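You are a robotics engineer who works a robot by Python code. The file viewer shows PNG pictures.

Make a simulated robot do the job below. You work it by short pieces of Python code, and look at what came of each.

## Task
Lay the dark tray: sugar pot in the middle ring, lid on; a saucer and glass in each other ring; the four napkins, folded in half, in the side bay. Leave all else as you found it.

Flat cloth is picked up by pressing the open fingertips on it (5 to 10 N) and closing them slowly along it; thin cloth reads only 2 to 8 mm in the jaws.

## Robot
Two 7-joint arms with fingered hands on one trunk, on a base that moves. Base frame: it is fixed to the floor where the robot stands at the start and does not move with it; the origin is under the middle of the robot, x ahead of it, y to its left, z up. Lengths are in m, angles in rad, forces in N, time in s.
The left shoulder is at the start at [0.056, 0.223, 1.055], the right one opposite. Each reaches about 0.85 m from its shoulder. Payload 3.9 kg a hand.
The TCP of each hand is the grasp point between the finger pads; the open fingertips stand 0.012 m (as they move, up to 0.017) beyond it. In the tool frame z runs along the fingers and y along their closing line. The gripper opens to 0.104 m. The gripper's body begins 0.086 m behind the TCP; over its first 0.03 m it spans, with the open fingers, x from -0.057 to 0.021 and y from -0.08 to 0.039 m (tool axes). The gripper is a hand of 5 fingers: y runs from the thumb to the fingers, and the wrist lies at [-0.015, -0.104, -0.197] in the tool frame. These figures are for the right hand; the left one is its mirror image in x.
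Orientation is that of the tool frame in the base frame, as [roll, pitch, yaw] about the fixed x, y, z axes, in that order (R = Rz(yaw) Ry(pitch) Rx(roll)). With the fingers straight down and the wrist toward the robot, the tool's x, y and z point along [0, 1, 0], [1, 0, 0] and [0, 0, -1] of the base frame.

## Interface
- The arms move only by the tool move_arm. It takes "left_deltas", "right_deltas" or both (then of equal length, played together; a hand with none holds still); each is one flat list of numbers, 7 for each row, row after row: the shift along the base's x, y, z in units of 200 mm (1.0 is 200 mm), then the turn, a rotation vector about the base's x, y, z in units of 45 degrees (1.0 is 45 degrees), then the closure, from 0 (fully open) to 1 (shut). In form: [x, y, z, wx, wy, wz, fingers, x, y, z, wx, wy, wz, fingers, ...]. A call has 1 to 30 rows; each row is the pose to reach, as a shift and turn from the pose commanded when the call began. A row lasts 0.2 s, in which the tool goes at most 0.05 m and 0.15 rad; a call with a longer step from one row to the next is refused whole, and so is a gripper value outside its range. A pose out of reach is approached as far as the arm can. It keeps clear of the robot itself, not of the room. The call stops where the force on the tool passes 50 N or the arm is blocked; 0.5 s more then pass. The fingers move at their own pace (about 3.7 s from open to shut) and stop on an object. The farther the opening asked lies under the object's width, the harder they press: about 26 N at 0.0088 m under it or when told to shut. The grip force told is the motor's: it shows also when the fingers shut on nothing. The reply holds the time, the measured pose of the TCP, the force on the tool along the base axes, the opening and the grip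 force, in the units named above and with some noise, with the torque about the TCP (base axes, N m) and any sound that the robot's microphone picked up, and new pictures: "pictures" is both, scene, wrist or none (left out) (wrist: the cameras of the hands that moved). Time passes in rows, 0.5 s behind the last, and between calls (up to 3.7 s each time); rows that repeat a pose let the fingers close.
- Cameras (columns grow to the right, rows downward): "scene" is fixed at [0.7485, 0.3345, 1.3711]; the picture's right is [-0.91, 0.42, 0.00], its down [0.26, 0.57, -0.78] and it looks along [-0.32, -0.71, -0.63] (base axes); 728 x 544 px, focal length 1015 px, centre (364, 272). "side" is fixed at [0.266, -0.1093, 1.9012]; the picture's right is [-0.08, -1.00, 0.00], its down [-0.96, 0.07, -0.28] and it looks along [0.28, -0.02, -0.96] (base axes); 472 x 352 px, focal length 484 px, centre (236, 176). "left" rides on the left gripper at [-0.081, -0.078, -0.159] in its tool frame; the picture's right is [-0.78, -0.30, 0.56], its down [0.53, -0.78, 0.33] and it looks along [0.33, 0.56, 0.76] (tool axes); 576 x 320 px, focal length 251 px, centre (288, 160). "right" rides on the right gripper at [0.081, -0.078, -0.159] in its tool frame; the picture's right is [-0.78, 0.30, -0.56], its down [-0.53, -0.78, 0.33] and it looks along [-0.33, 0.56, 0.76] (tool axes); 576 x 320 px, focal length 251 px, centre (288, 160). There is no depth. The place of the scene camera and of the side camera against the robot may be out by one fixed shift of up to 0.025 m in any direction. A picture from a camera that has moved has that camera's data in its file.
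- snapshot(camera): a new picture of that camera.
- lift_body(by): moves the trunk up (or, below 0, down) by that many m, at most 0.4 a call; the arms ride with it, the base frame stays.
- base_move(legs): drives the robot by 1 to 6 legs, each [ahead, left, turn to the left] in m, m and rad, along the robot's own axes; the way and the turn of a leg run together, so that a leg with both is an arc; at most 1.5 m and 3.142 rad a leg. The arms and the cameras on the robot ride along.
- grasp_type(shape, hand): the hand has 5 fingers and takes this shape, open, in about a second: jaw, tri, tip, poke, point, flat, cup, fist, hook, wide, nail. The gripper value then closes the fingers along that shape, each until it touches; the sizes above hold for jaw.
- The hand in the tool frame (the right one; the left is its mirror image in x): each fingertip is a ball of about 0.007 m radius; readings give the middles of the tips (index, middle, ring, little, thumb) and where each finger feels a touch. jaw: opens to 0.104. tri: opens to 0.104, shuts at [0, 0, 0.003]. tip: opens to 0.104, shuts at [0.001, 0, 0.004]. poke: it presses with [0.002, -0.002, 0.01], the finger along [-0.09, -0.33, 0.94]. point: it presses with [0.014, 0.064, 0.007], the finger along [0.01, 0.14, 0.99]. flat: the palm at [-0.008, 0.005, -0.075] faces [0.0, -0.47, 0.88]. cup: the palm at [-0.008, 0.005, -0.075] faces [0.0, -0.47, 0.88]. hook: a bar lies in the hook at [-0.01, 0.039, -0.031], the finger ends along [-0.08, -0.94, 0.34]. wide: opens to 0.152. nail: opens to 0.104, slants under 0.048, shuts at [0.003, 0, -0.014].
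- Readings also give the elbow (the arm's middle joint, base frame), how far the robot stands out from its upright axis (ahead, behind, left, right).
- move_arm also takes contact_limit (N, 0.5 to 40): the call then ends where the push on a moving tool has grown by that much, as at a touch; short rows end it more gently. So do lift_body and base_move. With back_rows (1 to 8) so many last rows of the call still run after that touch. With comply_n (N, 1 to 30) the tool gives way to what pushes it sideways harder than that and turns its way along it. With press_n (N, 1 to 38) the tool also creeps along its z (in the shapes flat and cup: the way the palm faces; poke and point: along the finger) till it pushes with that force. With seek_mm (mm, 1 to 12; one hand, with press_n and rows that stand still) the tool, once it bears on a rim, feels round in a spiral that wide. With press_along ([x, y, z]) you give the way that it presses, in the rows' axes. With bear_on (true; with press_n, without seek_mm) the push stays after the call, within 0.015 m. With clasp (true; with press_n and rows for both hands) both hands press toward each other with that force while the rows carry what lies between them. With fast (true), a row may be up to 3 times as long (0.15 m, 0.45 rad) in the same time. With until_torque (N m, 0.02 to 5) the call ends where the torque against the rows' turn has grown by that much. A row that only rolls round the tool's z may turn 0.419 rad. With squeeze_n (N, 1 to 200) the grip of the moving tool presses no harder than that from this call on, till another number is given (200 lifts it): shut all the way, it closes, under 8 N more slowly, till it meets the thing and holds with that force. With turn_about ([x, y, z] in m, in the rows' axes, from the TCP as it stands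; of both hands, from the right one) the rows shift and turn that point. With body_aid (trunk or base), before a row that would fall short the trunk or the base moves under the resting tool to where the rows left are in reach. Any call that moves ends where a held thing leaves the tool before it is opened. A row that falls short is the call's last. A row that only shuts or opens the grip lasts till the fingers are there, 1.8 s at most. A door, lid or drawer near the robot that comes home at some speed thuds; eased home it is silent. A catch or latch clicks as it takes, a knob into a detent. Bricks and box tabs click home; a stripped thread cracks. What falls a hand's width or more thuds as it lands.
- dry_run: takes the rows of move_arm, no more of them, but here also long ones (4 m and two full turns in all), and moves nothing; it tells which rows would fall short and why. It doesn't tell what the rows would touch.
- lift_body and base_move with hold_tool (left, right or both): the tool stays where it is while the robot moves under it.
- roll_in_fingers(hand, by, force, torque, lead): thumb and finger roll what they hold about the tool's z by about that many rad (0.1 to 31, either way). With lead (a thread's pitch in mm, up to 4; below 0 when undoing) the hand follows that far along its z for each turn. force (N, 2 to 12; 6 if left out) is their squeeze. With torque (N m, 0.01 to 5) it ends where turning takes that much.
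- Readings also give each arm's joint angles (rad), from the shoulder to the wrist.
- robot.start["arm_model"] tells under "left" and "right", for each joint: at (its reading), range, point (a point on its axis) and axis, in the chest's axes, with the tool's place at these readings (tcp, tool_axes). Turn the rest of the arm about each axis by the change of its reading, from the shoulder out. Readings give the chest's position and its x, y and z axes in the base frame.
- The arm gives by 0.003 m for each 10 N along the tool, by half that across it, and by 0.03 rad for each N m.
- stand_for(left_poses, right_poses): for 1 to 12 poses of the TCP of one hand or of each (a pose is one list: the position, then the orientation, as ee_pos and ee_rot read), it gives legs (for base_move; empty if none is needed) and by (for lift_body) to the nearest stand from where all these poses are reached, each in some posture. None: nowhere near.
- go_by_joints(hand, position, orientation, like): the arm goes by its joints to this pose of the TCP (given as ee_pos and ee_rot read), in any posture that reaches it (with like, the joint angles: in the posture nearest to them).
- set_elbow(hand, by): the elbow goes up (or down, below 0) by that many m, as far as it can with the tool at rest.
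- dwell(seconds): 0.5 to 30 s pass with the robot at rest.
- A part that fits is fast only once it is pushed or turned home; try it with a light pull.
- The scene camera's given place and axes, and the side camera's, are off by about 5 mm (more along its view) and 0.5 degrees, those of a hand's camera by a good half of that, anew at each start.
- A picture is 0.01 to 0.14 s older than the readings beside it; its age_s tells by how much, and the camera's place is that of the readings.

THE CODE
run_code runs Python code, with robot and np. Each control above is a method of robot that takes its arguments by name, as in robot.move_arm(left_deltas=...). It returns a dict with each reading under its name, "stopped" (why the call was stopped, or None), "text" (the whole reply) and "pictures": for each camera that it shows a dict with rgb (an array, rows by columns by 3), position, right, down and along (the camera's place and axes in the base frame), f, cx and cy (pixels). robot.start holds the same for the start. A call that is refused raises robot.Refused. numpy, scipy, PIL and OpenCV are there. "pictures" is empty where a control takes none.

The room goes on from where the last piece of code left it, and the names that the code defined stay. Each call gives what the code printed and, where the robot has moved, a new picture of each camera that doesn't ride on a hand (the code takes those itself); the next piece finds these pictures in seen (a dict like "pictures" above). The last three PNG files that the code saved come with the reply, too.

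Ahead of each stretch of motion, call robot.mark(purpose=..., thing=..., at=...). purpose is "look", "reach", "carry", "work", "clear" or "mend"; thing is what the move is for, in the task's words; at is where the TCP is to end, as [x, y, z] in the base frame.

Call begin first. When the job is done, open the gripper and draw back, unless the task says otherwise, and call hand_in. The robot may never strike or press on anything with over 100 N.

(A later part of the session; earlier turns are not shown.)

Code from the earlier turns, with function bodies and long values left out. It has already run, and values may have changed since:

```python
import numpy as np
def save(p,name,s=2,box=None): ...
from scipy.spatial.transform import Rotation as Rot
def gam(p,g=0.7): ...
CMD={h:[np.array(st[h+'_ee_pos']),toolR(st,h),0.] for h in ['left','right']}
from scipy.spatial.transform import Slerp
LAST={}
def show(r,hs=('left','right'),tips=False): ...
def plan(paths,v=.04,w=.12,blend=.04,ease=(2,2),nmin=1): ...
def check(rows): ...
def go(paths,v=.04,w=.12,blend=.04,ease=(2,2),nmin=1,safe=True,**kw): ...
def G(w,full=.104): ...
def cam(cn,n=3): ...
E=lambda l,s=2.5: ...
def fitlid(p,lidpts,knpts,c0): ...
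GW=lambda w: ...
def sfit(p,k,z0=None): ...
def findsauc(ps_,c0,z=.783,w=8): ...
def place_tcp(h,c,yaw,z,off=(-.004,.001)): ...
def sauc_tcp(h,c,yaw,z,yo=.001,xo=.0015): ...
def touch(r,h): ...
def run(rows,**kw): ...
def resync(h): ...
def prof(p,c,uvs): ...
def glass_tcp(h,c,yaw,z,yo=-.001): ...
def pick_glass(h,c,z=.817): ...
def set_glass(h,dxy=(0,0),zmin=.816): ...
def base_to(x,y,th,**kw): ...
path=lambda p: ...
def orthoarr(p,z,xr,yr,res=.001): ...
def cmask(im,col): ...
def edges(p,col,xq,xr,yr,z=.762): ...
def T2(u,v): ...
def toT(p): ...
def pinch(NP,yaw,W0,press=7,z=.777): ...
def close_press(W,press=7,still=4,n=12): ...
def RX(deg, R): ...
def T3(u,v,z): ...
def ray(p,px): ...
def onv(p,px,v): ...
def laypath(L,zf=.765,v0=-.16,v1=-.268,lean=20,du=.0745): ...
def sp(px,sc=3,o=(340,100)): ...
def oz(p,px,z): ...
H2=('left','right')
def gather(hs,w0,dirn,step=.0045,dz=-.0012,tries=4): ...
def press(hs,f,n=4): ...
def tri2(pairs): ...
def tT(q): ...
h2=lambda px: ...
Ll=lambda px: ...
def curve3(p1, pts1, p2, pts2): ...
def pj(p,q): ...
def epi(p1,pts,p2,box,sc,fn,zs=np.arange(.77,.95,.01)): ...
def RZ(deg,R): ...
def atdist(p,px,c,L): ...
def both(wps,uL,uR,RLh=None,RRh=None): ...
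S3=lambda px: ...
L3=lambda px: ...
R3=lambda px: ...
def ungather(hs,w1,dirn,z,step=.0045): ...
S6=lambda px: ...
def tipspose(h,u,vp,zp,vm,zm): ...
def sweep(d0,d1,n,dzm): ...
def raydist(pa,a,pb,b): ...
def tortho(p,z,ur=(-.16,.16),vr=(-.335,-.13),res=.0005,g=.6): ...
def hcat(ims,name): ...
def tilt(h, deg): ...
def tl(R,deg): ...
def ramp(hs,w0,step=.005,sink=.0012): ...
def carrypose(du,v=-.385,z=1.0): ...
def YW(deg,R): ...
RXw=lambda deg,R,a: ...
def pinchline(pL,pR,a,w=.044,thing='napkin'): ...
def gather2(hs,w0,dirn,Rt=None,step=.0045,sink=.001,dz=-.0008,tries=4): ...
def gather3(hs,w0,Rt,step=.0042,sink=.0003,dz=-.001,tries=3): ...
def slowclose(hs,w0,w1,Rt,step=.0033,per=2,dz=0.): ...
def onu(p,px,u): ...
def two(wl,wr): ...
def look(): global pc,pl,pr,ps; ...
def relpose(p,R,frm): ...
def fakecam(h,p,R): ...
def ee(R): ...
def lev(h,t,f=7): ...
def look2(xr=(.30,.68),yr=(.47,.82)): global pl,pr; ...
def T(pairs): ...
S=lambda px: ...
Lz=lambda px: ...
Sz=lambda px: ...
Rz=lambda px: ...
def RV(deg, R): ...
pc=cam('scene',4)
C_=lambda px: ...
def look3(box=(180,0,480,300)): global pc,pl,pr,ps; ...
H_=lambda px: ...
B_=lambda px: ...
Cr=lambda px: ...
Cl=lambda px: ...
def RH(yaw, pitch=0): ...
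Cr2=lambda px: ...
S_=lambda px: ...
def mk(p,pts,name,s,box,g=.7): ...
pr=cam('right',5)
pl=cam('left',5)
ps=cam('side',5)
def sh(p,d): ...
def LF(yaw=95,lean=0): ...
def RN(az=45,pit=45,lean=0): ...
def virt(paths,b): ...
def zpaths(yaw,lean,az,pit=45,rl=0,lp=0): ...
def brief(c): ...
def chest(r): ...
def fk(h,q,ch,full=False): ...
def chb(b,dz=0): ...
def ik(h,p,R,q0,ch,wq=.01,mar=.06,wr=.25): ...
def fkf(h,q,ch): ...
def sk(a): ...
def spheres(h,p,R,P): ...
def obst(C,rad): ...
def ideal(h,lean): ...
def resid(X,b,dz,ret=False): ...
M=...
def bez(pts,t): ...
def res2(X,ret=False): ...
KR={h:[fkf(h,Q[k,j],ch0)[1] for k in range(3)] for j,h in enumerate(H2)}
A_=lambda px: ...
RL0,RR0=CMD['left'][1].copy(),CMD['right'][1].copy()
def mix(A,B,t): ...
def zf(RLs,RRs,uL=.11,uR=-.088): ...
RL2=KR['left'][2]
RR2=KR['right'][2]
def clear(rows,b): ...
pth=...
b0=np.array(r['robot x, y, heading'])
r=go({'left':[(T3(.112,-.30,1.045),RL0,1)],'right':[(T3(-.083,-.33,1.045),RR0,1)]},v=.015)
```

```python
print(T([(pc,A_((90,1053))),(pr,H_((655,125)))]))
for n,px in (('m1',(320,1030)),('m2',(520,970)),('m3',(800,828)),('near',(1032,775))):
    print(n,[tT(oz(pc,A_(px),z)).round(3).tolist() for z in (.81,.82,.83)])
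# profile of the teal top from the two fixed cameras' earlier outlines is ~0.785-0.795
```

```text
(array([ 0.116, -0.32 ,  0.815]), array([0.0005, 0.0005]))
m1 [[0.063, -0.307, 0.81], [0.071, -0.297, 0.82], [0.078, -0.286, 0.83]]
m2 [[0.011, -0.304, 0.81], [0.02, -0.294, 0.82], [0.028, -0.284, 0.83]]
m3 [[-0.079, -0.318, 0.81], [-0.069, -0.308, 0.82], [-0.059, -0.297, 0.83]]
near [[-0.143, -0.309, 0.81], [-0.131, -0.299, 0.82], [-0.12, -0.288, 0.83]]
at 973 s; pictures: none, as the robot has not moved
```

```python
robot.mark(purpose='work',thing='orange napkin',at=T3(.112,-.215,.95).tolist())
pth={'left':[(T3(.112,-.296,1.018),RL0,1),(T3(.112,-.263,.999),RL0,1),(T3(.112,-.215,.95),mix(RL0,RL2,.2),1)],
     'right':[(T3(-.083,-.333,1.012),RR0,1),(T3(-.083,-.298,.993),RR0,1),(T3(-.083,-.245,.945),RR0,1)]}
r=go(pth,v=.013,blend=.01); show(r,tips=True); print(r['left_joint angles'],r['right_joint angles'])
look3((380,80,728,428))
```

```text
t 976.0 stopped None
  left [0.4143, -0.1827, 0.9501] yaw 46.8 z [ 0.361 -0.565 -0.742] F [0.0, -0.1, -0.4] w 0.0065 gf 9.3 elbow [0.168, 0.15, 1.125]
   tips [[-0.0059, 0.0107, 0.003], [0.011, 0.0079, 0.0021], [0.028, 0.0057, 0.0002], [0.0428, 0.0082, -0.0128], [0.0002, -0.0013, 0.0002]]
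  right [0.2223, -0.2283, 0.9446] yaw -34.3 z [-0.076  0.878 -0.472] F [0.6, 0.5, -0.3] w 0.0 gf 10.1 elbow [0.034, -0.607, 0.985]
   tips [[0.0065, 0.0064, 0.0037], [-0.0107, 0.0011, 0.004], [-0.0284, -0.0003, 0.0009], [-0.0429, 0.0015, -0.0133], [0.0014, -0.0051, 0.0023]]
  > left joints allow a turn about the tool's z of: [6.283, -1.222]
  > right joints allow a turn about the tool's z of: [1.047, -1.047]
  > stops so far: 1, the hardest at 72 N
[1.953, 0.065, -1.667, 1.489, 1.045, -1.33, 2.571] [1.096, 1.164, -0.606, 2.321, 1.606, -1.422, 2.265]
at 976 s; pictures: scene, side, a.png, b.png, c.png
```

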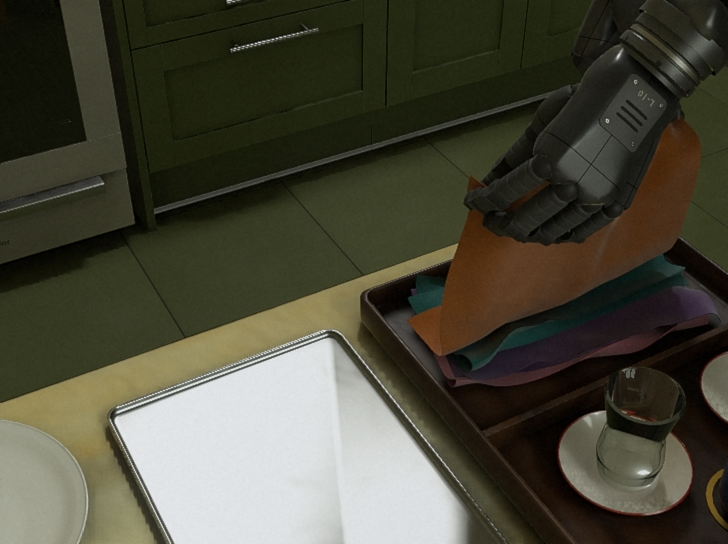

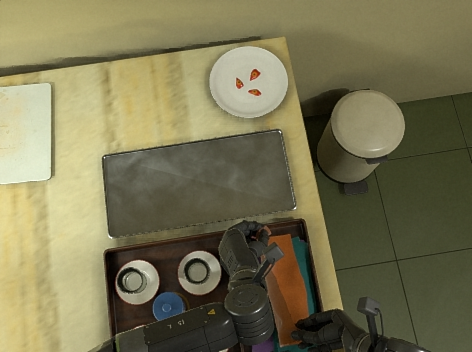

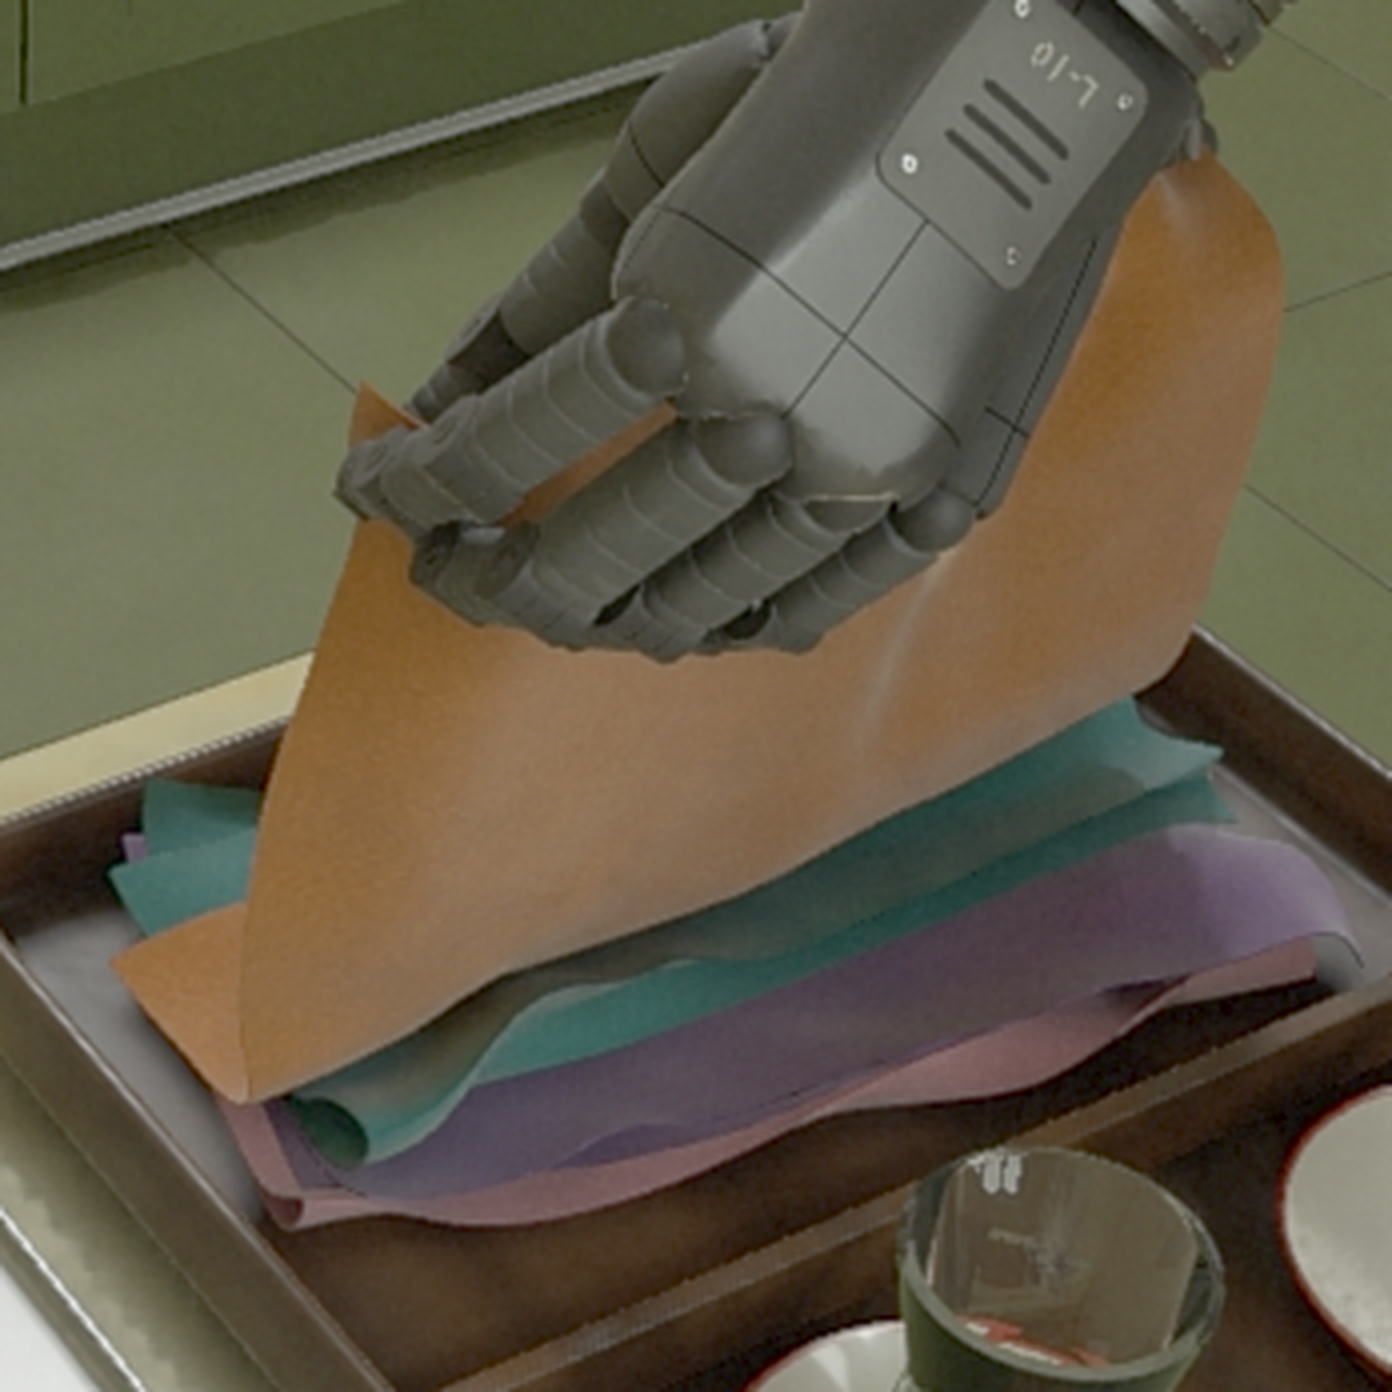

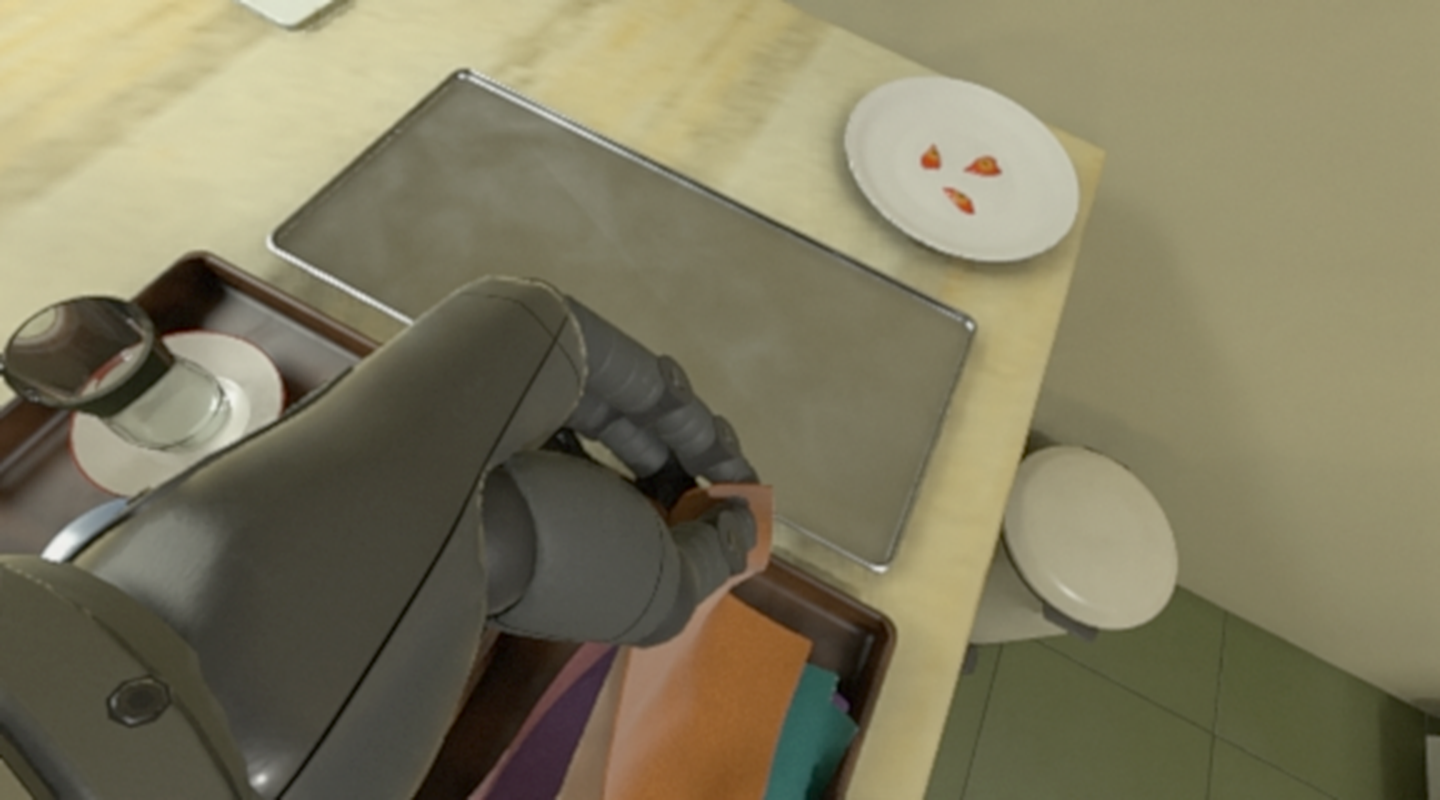

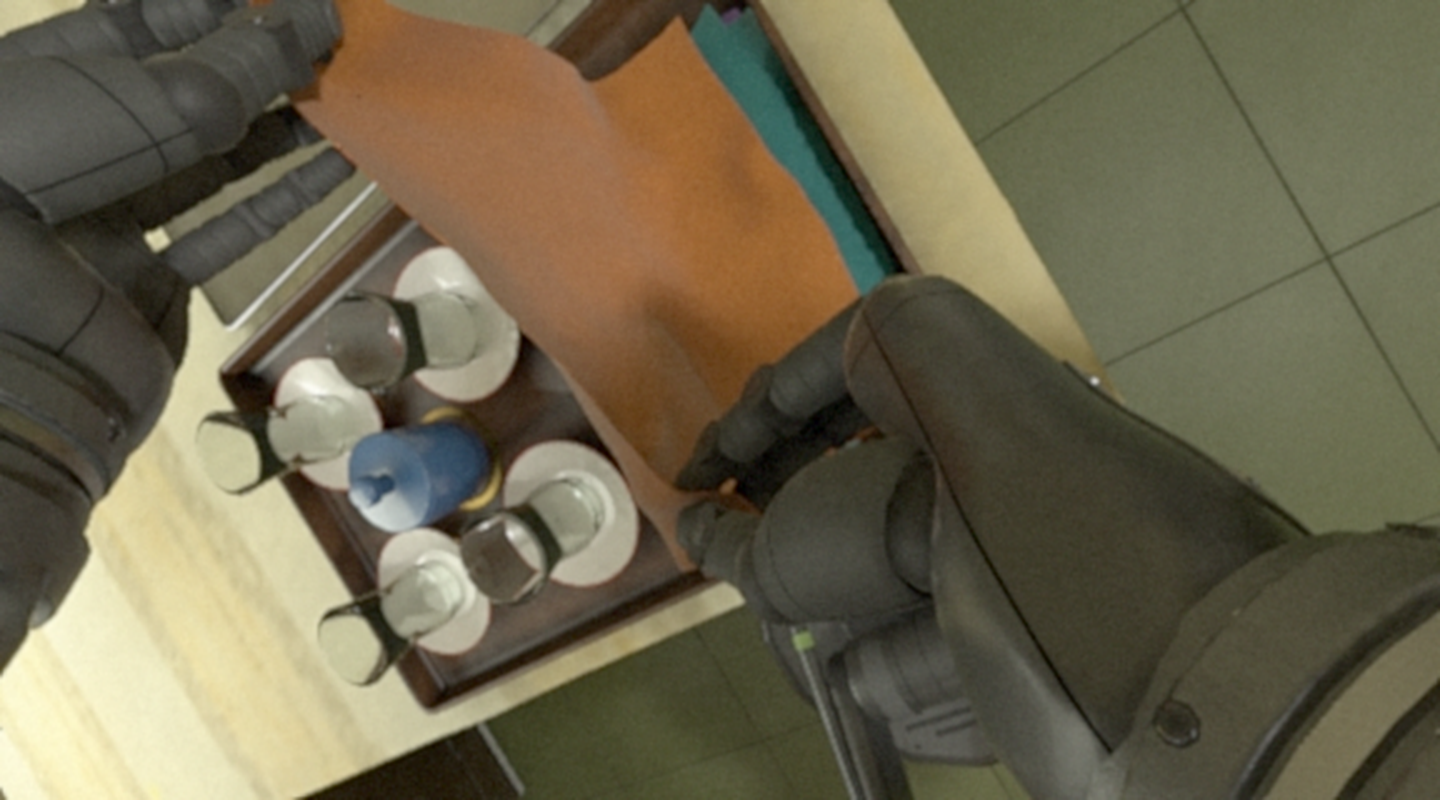

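```python
A_=lambda px: sp(px,4,(380,80))
print('far bottom',T([(pc,A_((112,965))),(pl,H_((812,642))),(pr,H_((680,16)))]))
print('left tip',T([(pc,A_((363,380))),(pl,H_((773,486)))]),tT(np.array(LAST['r']['left_ee_pos'])))
for px in ((790,170),(858,292)): print(tT(oz(pr,H_(px),.795)))
print('bend near',tT(oz(pc,A_((1175,670)),.80)),'bend far',tT(oz(pc,A_((243,1100)),.785)))
hcat([tortho(ps,.79,vr=(-.37,-.13)),tortho(pr,.79,vr=(-.37,-.13))],'b.png')
```

```text
far bottom (array([ 0.126, -0.291,  0.774]), array([0.0005, 0.0012, 0.0015]))
left tip (array([ 0.122, -0.221,  0.966]), array([0.0003, 0.0003])) [ 0.1124 -0.2151  0.9501]
[ 0.0232 -0.3019  0.795 ]
[-0.0454 -0.3     0.795 ]
bend near [-0.1247 -0.2365  0.8   ] bend far [ 0.1301 -0.231   0.785 ]
at 976 s; pictures: b.png
```

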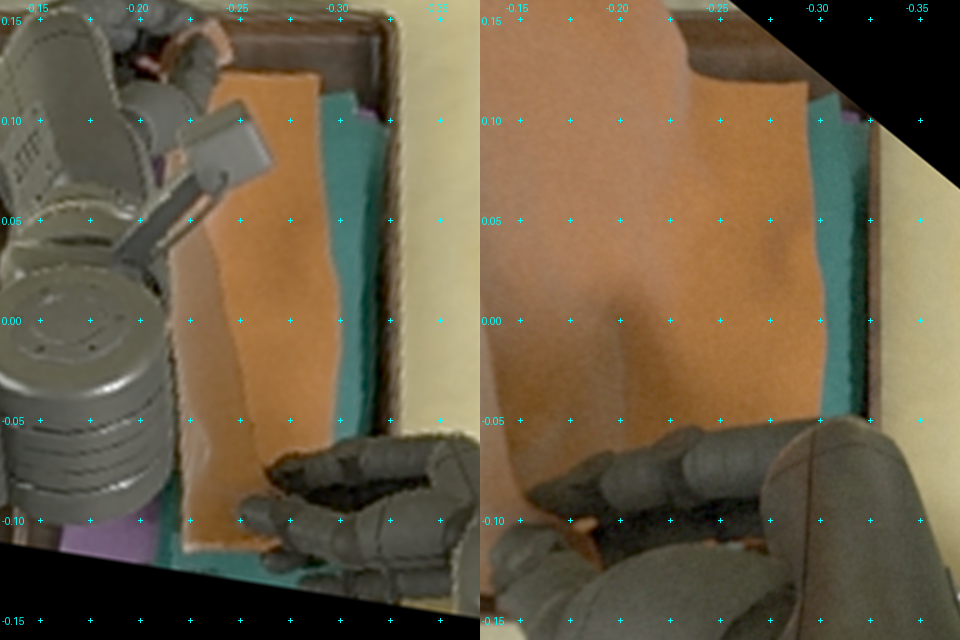

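```python
robot.mark(purpose='work',thing='orange napkin',at=T3(.108,-.273,.822).tolist())
wl=[(-.18,.903,.4),(-.215,.888,.6),(-.25,.857,.85),(-.273,.824,1)]; wr=[(-.203,.901,0),(-.228,.888,.1),(-.256,.861,.3),(-.274,.83,.45)]
pth={'left':[(T3(u,w[0],w[1]),mix(RL0,RL2,w[2]),1) for u,w in zip((.111,.11,.109,.108),wl)],
     'right':[(T3(u,w[0],w[1]),mix(RR0,RR2,w[2]),1) for u,w in zip((-.085,-.087,-.089,-.09),wr)]}
rows=plan(pth,v=.012,blend=.008); c=check(rows); print(c)
print(np.min(clear(rows,b0),axis=0),max(np.linalg.norm(a[0]-b[0]) for a,b in zip(rows['left'],rows['right'])))
if not any('short' in l for l in c[1]):
    r=run(rows,contact_limit=8); show(r,tips=True); look3((380,130,728,478))
```

```text
(17, ['every row is in reach'])
[0.035 0.037 0.006 0.    0.104 0.007 0.   ] 0.198106752359285
t 984.2 stopped None
  left [0.4148, -0.2405, 0.8237] yaw 45.1 z [ 0.351 -0.401 -0.846] F [0.4, -0.5, -0.1] w 0.0065 gf 10.0 elbow [0.169, 0.063, 1.021]
   tips [[-0.0059, 0.0107, 0.003], [0.011, 0.0079, 0.0021], [0.028, 0.0057, 0.0002], [0.0428, 0.0082, -0.0128], [0.0002, -0.0013, 0.0002]]
  right [0.2169, -0.2577, 0.8297] yaw -52.1 z [-0.116  0.889 -0.444] F [0.9, 0.3, -0.6] w 0.0 gf 9.9 elbow [-0.005, -0.621, 0.973]
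   tips [[0.0065, 0.0064, 0.0037], [-0.0107, 0.0011, 0.004], [-0.0284, -0.0003, 0.0009], [-0.0429, 0.0015, -0.0133], [0.0014, -0.0051, 0.0023]]
  > left joints allow a turn about the tool's z of: [3.142, -0.698]
  > right joints allow a turn about the tool's z of: [1.92, -1.047]
  > stops so far: 1, the hardest at 72 N
at 984 s; pictures: scene, side, a.png, b.png, c.png
```

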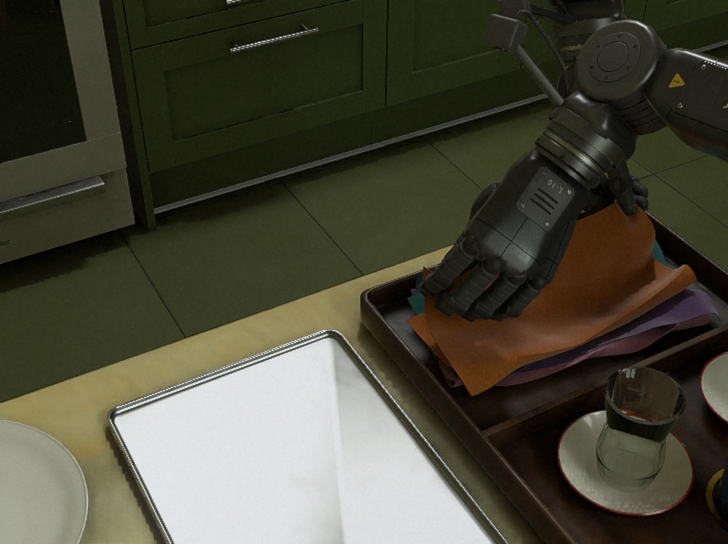

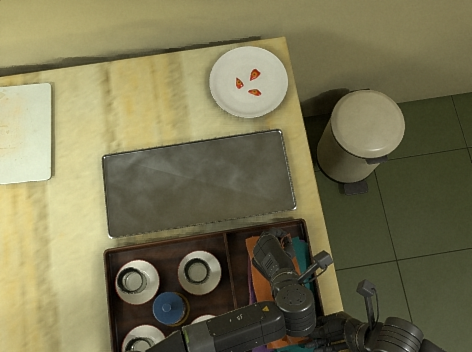

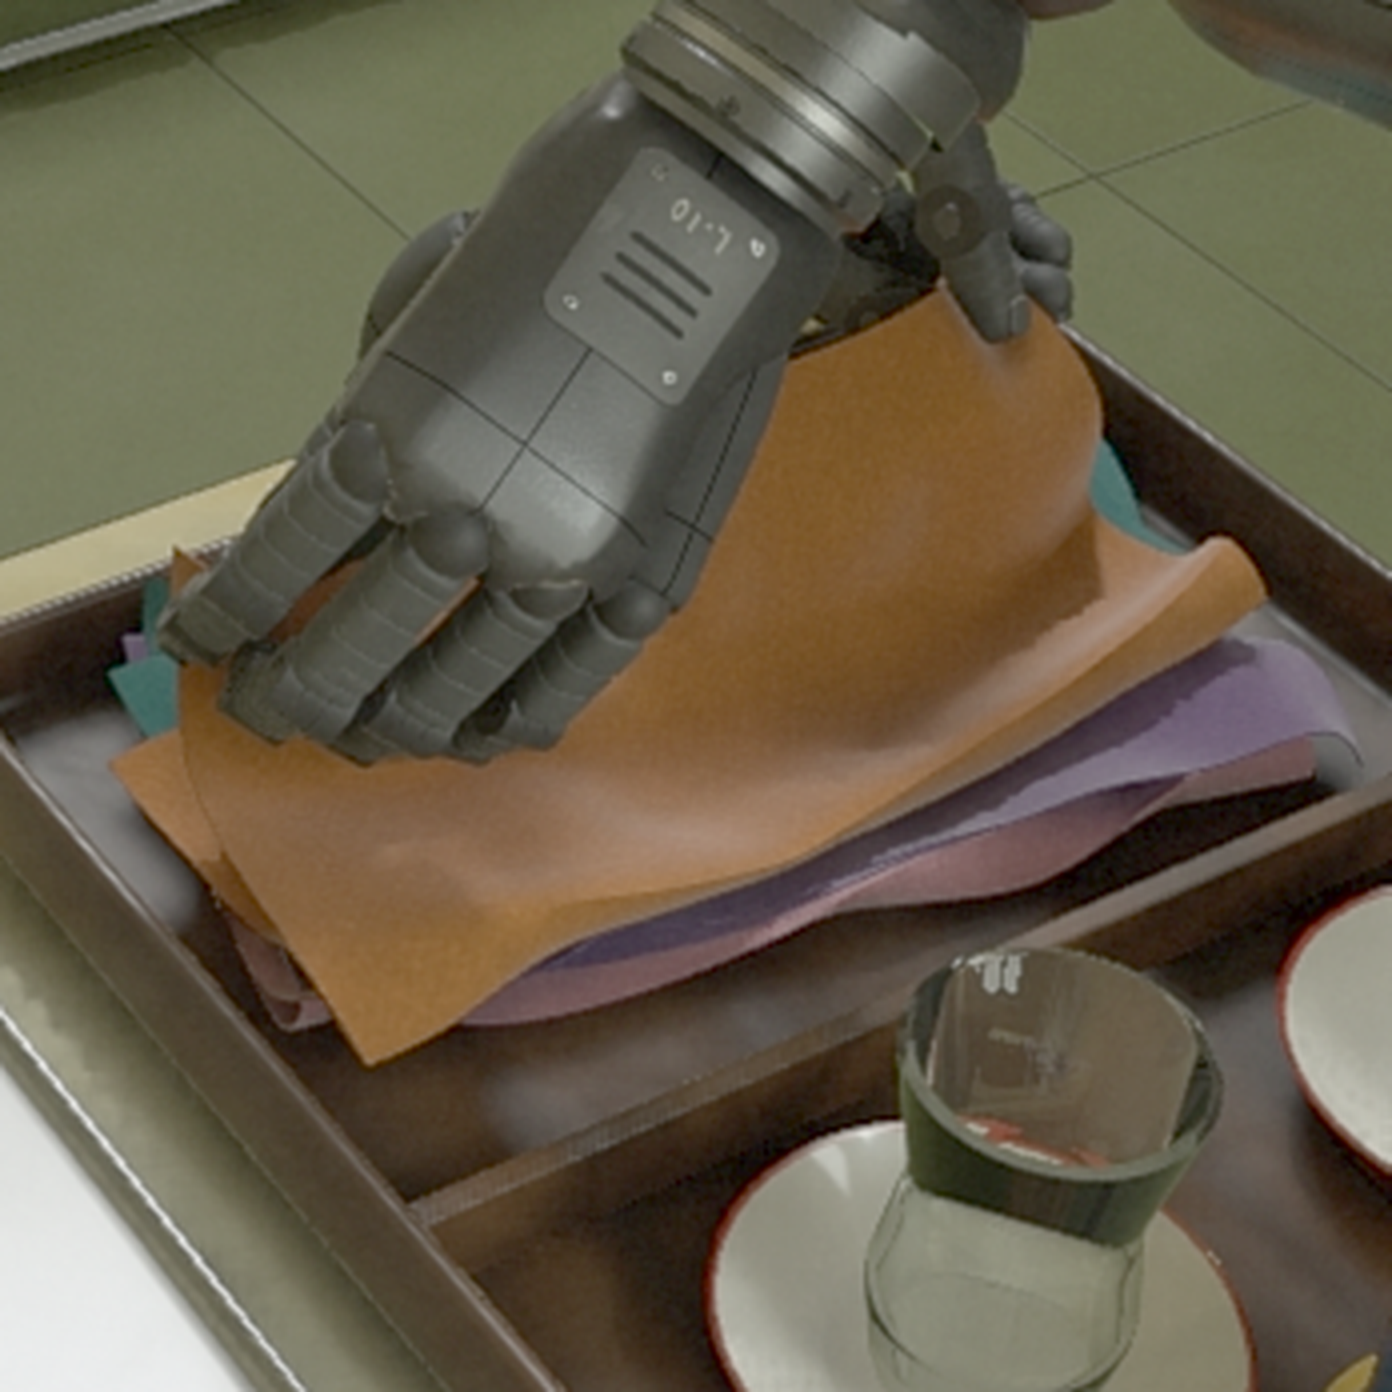

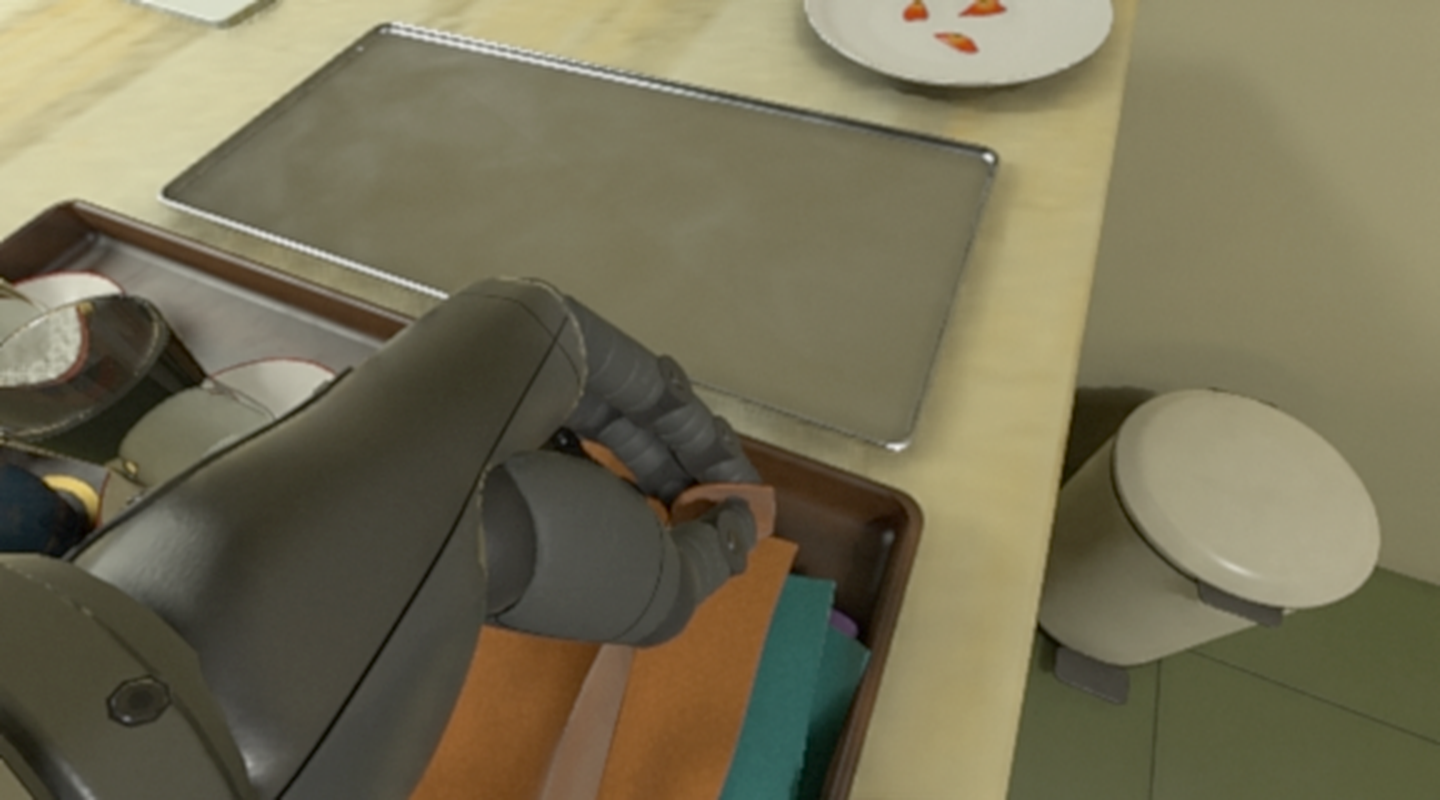

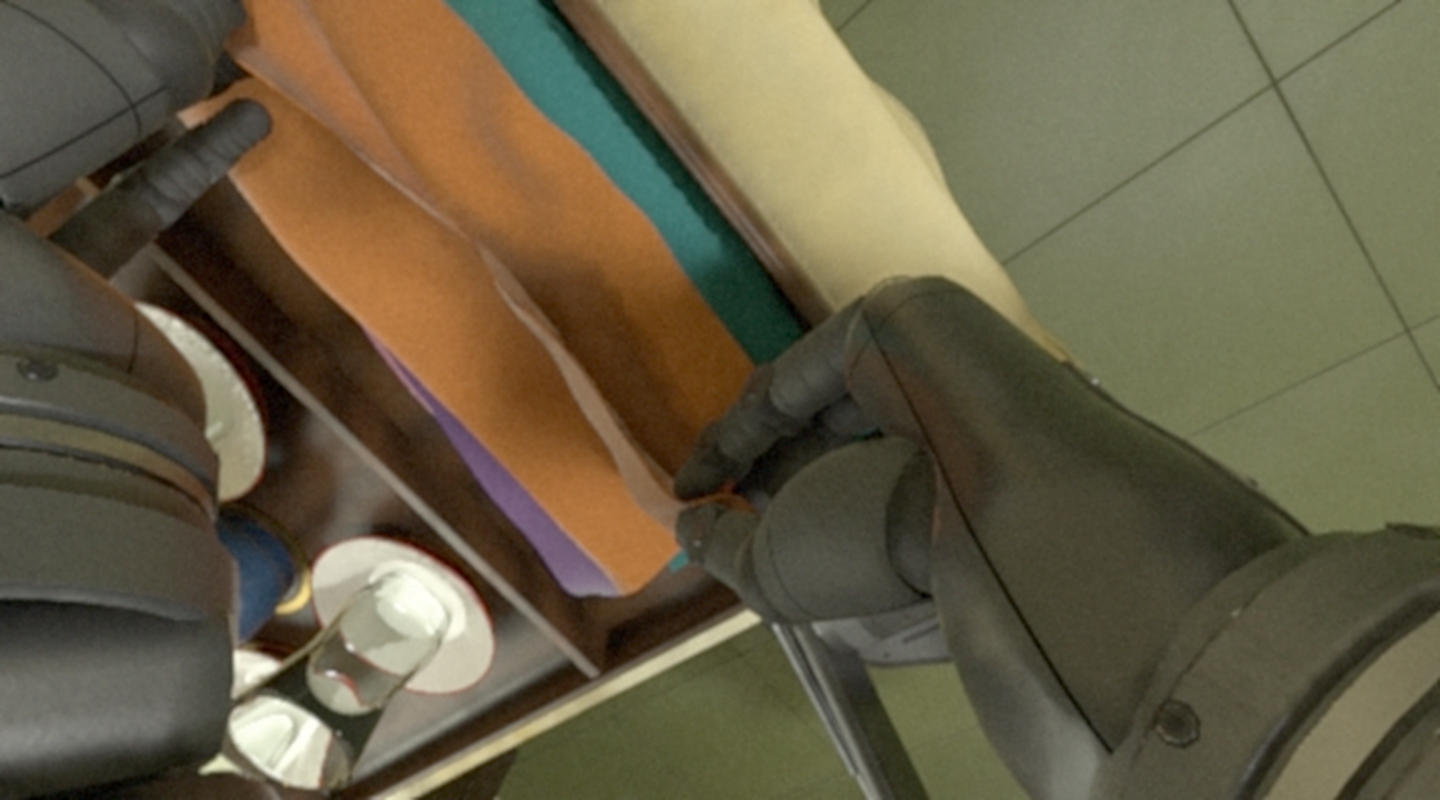

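```python
A_=lambda px: sp(px,4,(380,130))
print('fold near',T([(pc,A_((1262,590))),(pr,H_((628,595)))]),'fold far',[tT(oz(pc,A_((370,1065)),z)).round(3) for z in (.77,.78,.79)],tT(oz(ps,(250,239),.78)))
print('far bottom',T([(pc,A_((112,765))),(pl,H_((798,543)))]))
hcat([tortho(ps,.79,vr=(-.37,-.13)),tortho(pr,.79,vr=(-.37,-.13))],'b.png')
```

```text
fold near (array([-0.115, -0.197,  0.796]), array([0.0005, 0.0005])) fold far [array([ 0.124, -0.19 ,  0.77 ]), array([ 0.13 , -0.183,  0.78 ]), array([ 0.136, -0.175,  0.79 ])] [ 0.1273 -0.1961  0.78  ]
far bottom (array([ 0.126, -0.29 ,  0.775]), array([0.0001, 0.0001]))
at 984 s; pictures: b.png
```

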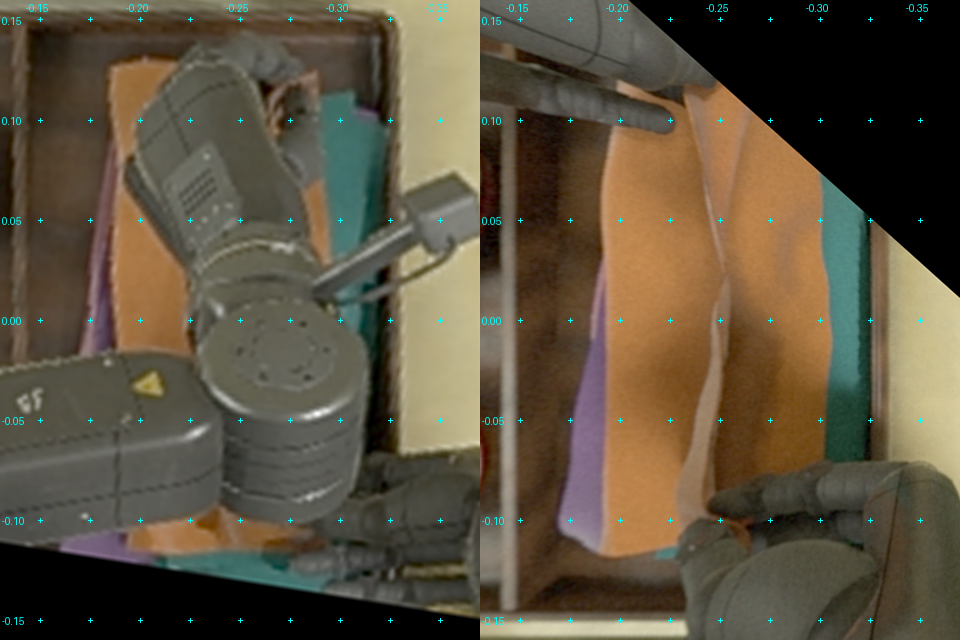

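```python
RLe,RRe=CMD['left'][1].copy(),CMD['right'][1].copy()
robot.mark(purpose='clear',thing='orange napkin',at=T3(.115,-.29,.90).tolist())
pth={'left':[(T3(.109,-.279,.820),RLe,1),(T3(.109,-.281,.821),RLe,G(.022)),(T3(.112,-.292,.85),RLe,G(.026)),(T3(.112,-.29,.91),RLe,G(.03))],
     'right':[(T3(-.09,-.281,.827),RRe,1),(T3(-.09,-.284,.83),RRe,G(.022)),(T3(-.092,-.318,.848),RRe,G(.026)),(T3(-.095,-.36,.90),RRe,G(.03))]}
rows=plan(pth,v=.015,blend=.004); c=check(rows); print(c)
print(np.min(clear(rows,b0),axis=0))
if not any('short' in l for l in c[1]):
    r=run(rows); show(r,tips=True); look3((380,130,728,478))
```

```text
(13, ['every row is in reach'])
[0.036 0.089 0.003 0.    0.165 0.005 0.   ]
t 987.3 stopped None
  left [0.4199, -0.258, 0.9099] yaw 45.0 z [ 0.351 -0.401 -0.846] F [0.2, -0.5, -0.3] w 0.0281 gf 0.1 elbow [0.167, 0.045, 1.059]
   tips [[-0.0067, 0.0226, 0.0042], [0.0108, 0.0218, 0.0044], [0.0278, 0.022, -0.0001], [0.0429, 0.0239, -0.0122], [-0.0004, -0.0233, 0.0031]]
  right [0.2193, -0.3438, 0.9002] yaw -52.1 z [-0.116  0.889 -0.444] F [0.5, 0.7, -0.4] w 0.0293 gf 0.1 elbow [-0.057, -0.646, 1.047]
   tips [[0.0062, 0.0213, 0.0041], [-0.0104, 0.0223, 0.0046], [-0.0276, 0.0224, -0.0001], [-0.0433, 0.0245, -0.012], [-0.0012, -0.0219, 0.0032]]
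  > left joints allow a turn about the tool's z of: [3.142, -0.349]
  > right joints allow a turn about the tool's z of: [1.396, -1.396]
  > stops so far: 1, the hardest at 72 N
at 987 s; pictures: scene, side, a.png, b.png, c.png
```

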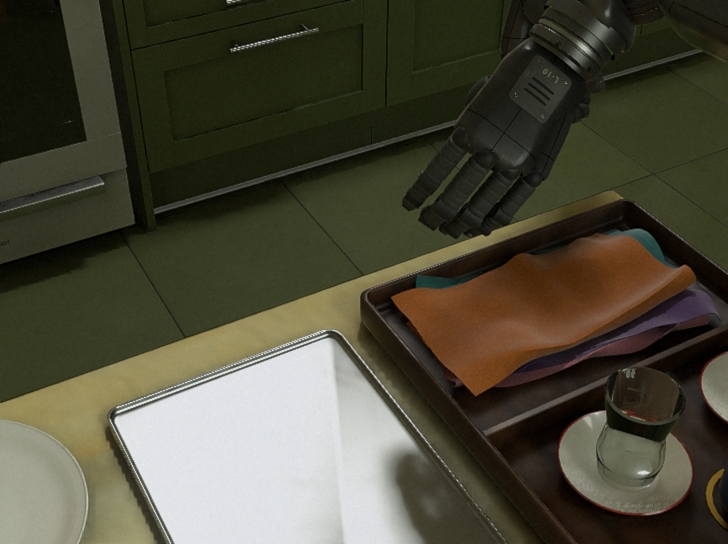

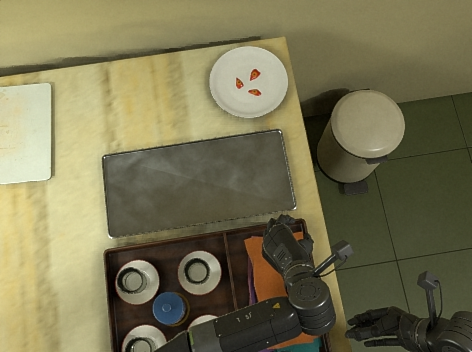

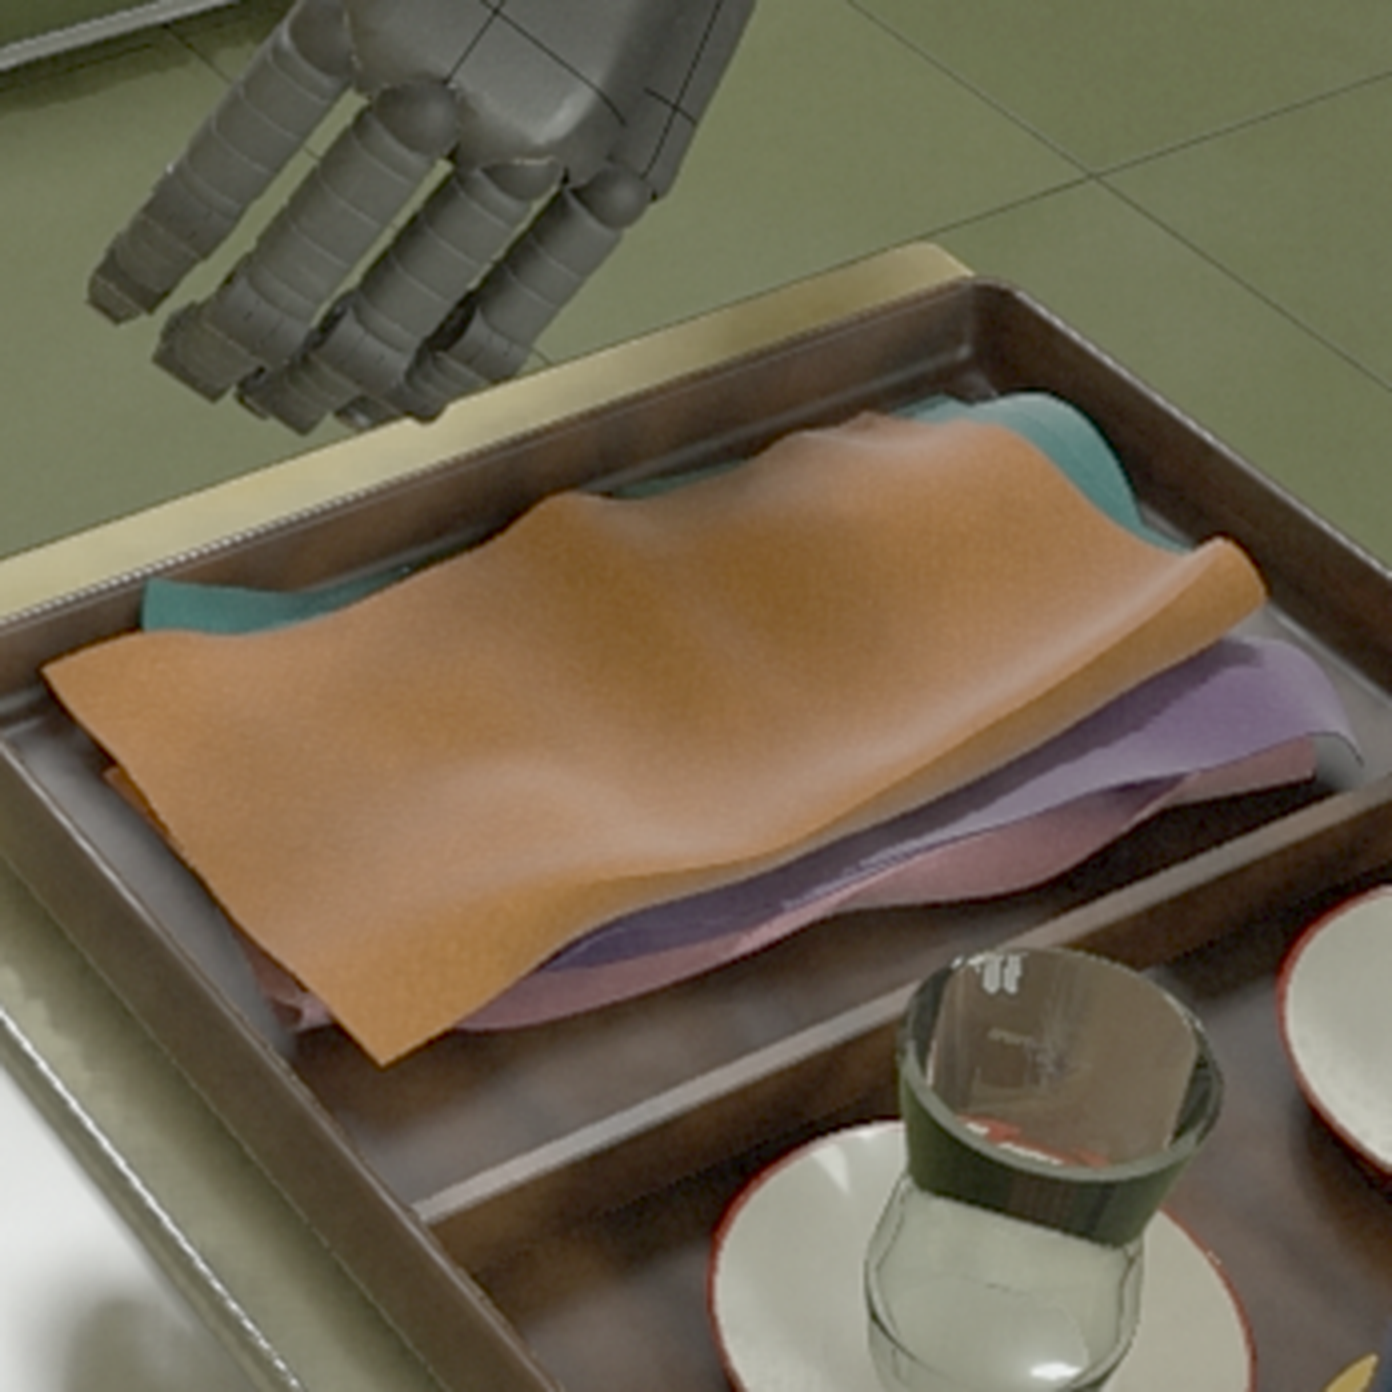

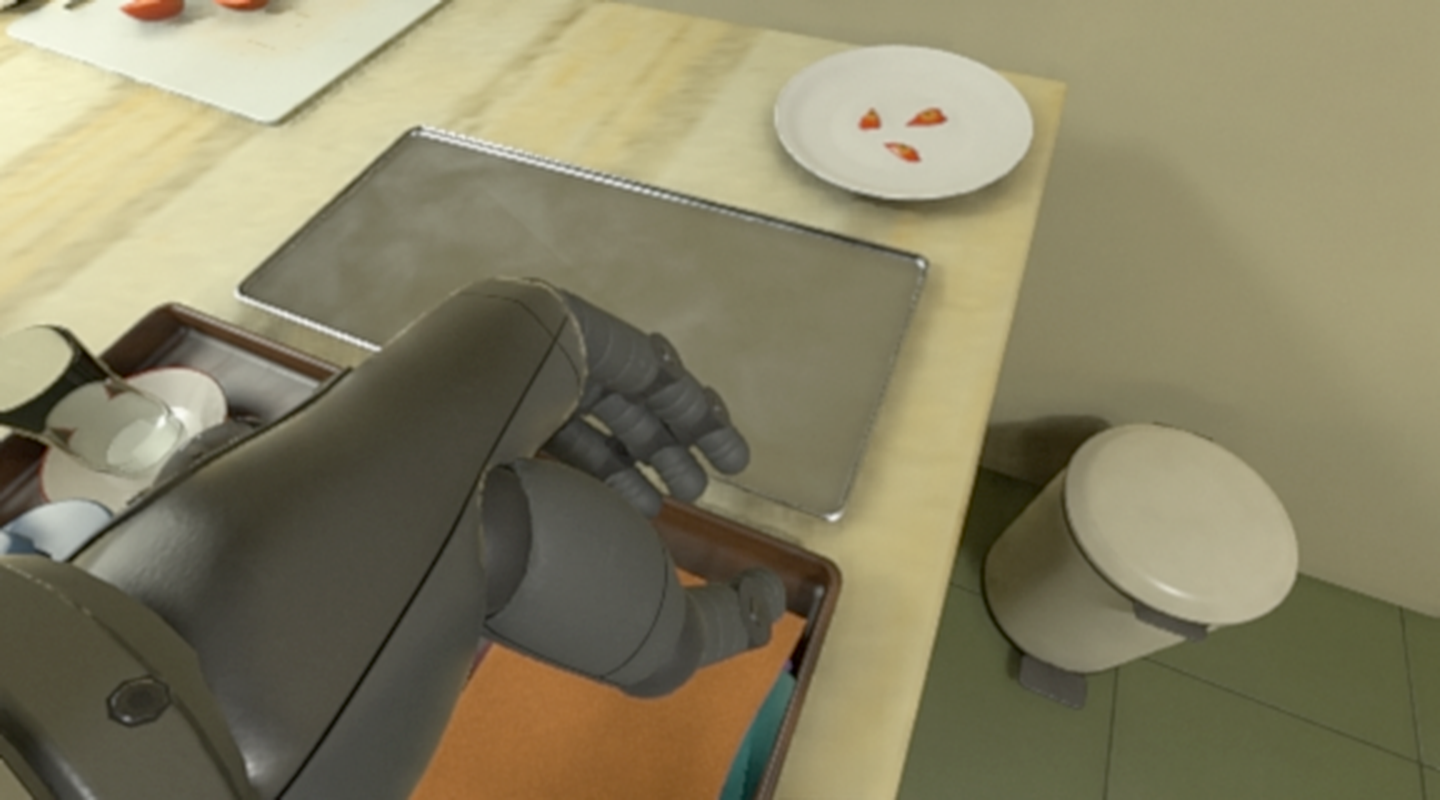

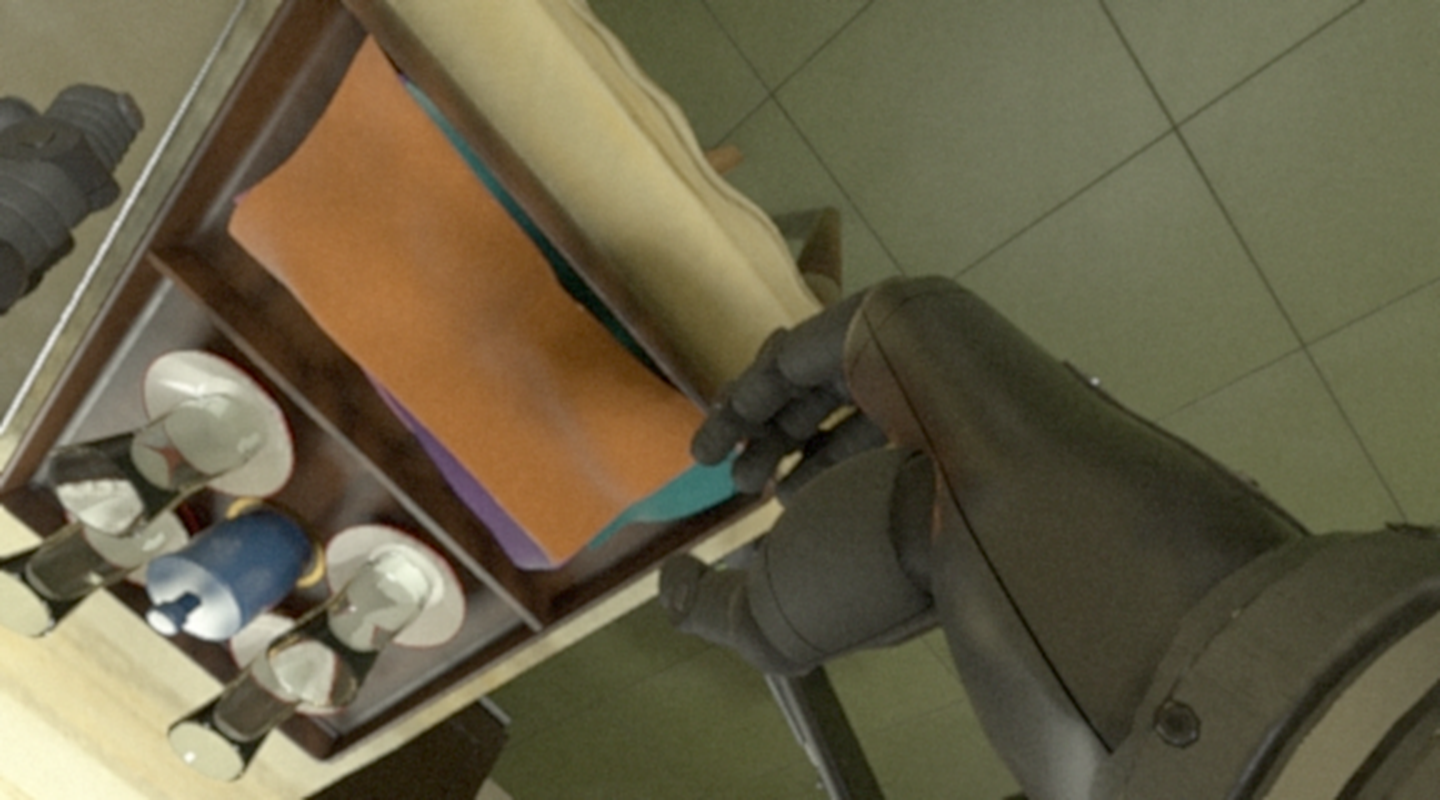

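```python
pc=cam('scene',6); pr=cam('right',6); pl=cam('left',6); ps=cam('side',6)
print('far top',T([(pc,A_((42,668))),(pr,H_((370,35))),(pl,H_((805,620)))]))
print('far bottom',tT(oz(pc,A_((107,770)),.775)))
print('near top by scene',[tT(oz(pc,A_((868,412)),z)).round(3) for z in (.775,.785,.795)])
save(gam(pc,.55),'a.png',9,(570,200,728,345)); save(gam(pr,.6),'c.png',8,(180,110,320,240))
hcat([tortho(pc,.79,vr=(-.37,-.13)),tortho(pr,.79,vr=(-.37,-.13))],'b.png')
```

```text
far top (array([ 0.126, -0.32 ,  0.78 ]), array([0.0009, 0.0008, 0.0017]))
far bottom [ 0.1281 -0.2888  0.775 ]
near top by scene [array([-0.102, -0.313,  0.775]), array([-0.092, -0.303,  0.785]), array([-0.082, -0.293,  0.795])]
at 987 s; pictures: a.png, c.png, b.png
```

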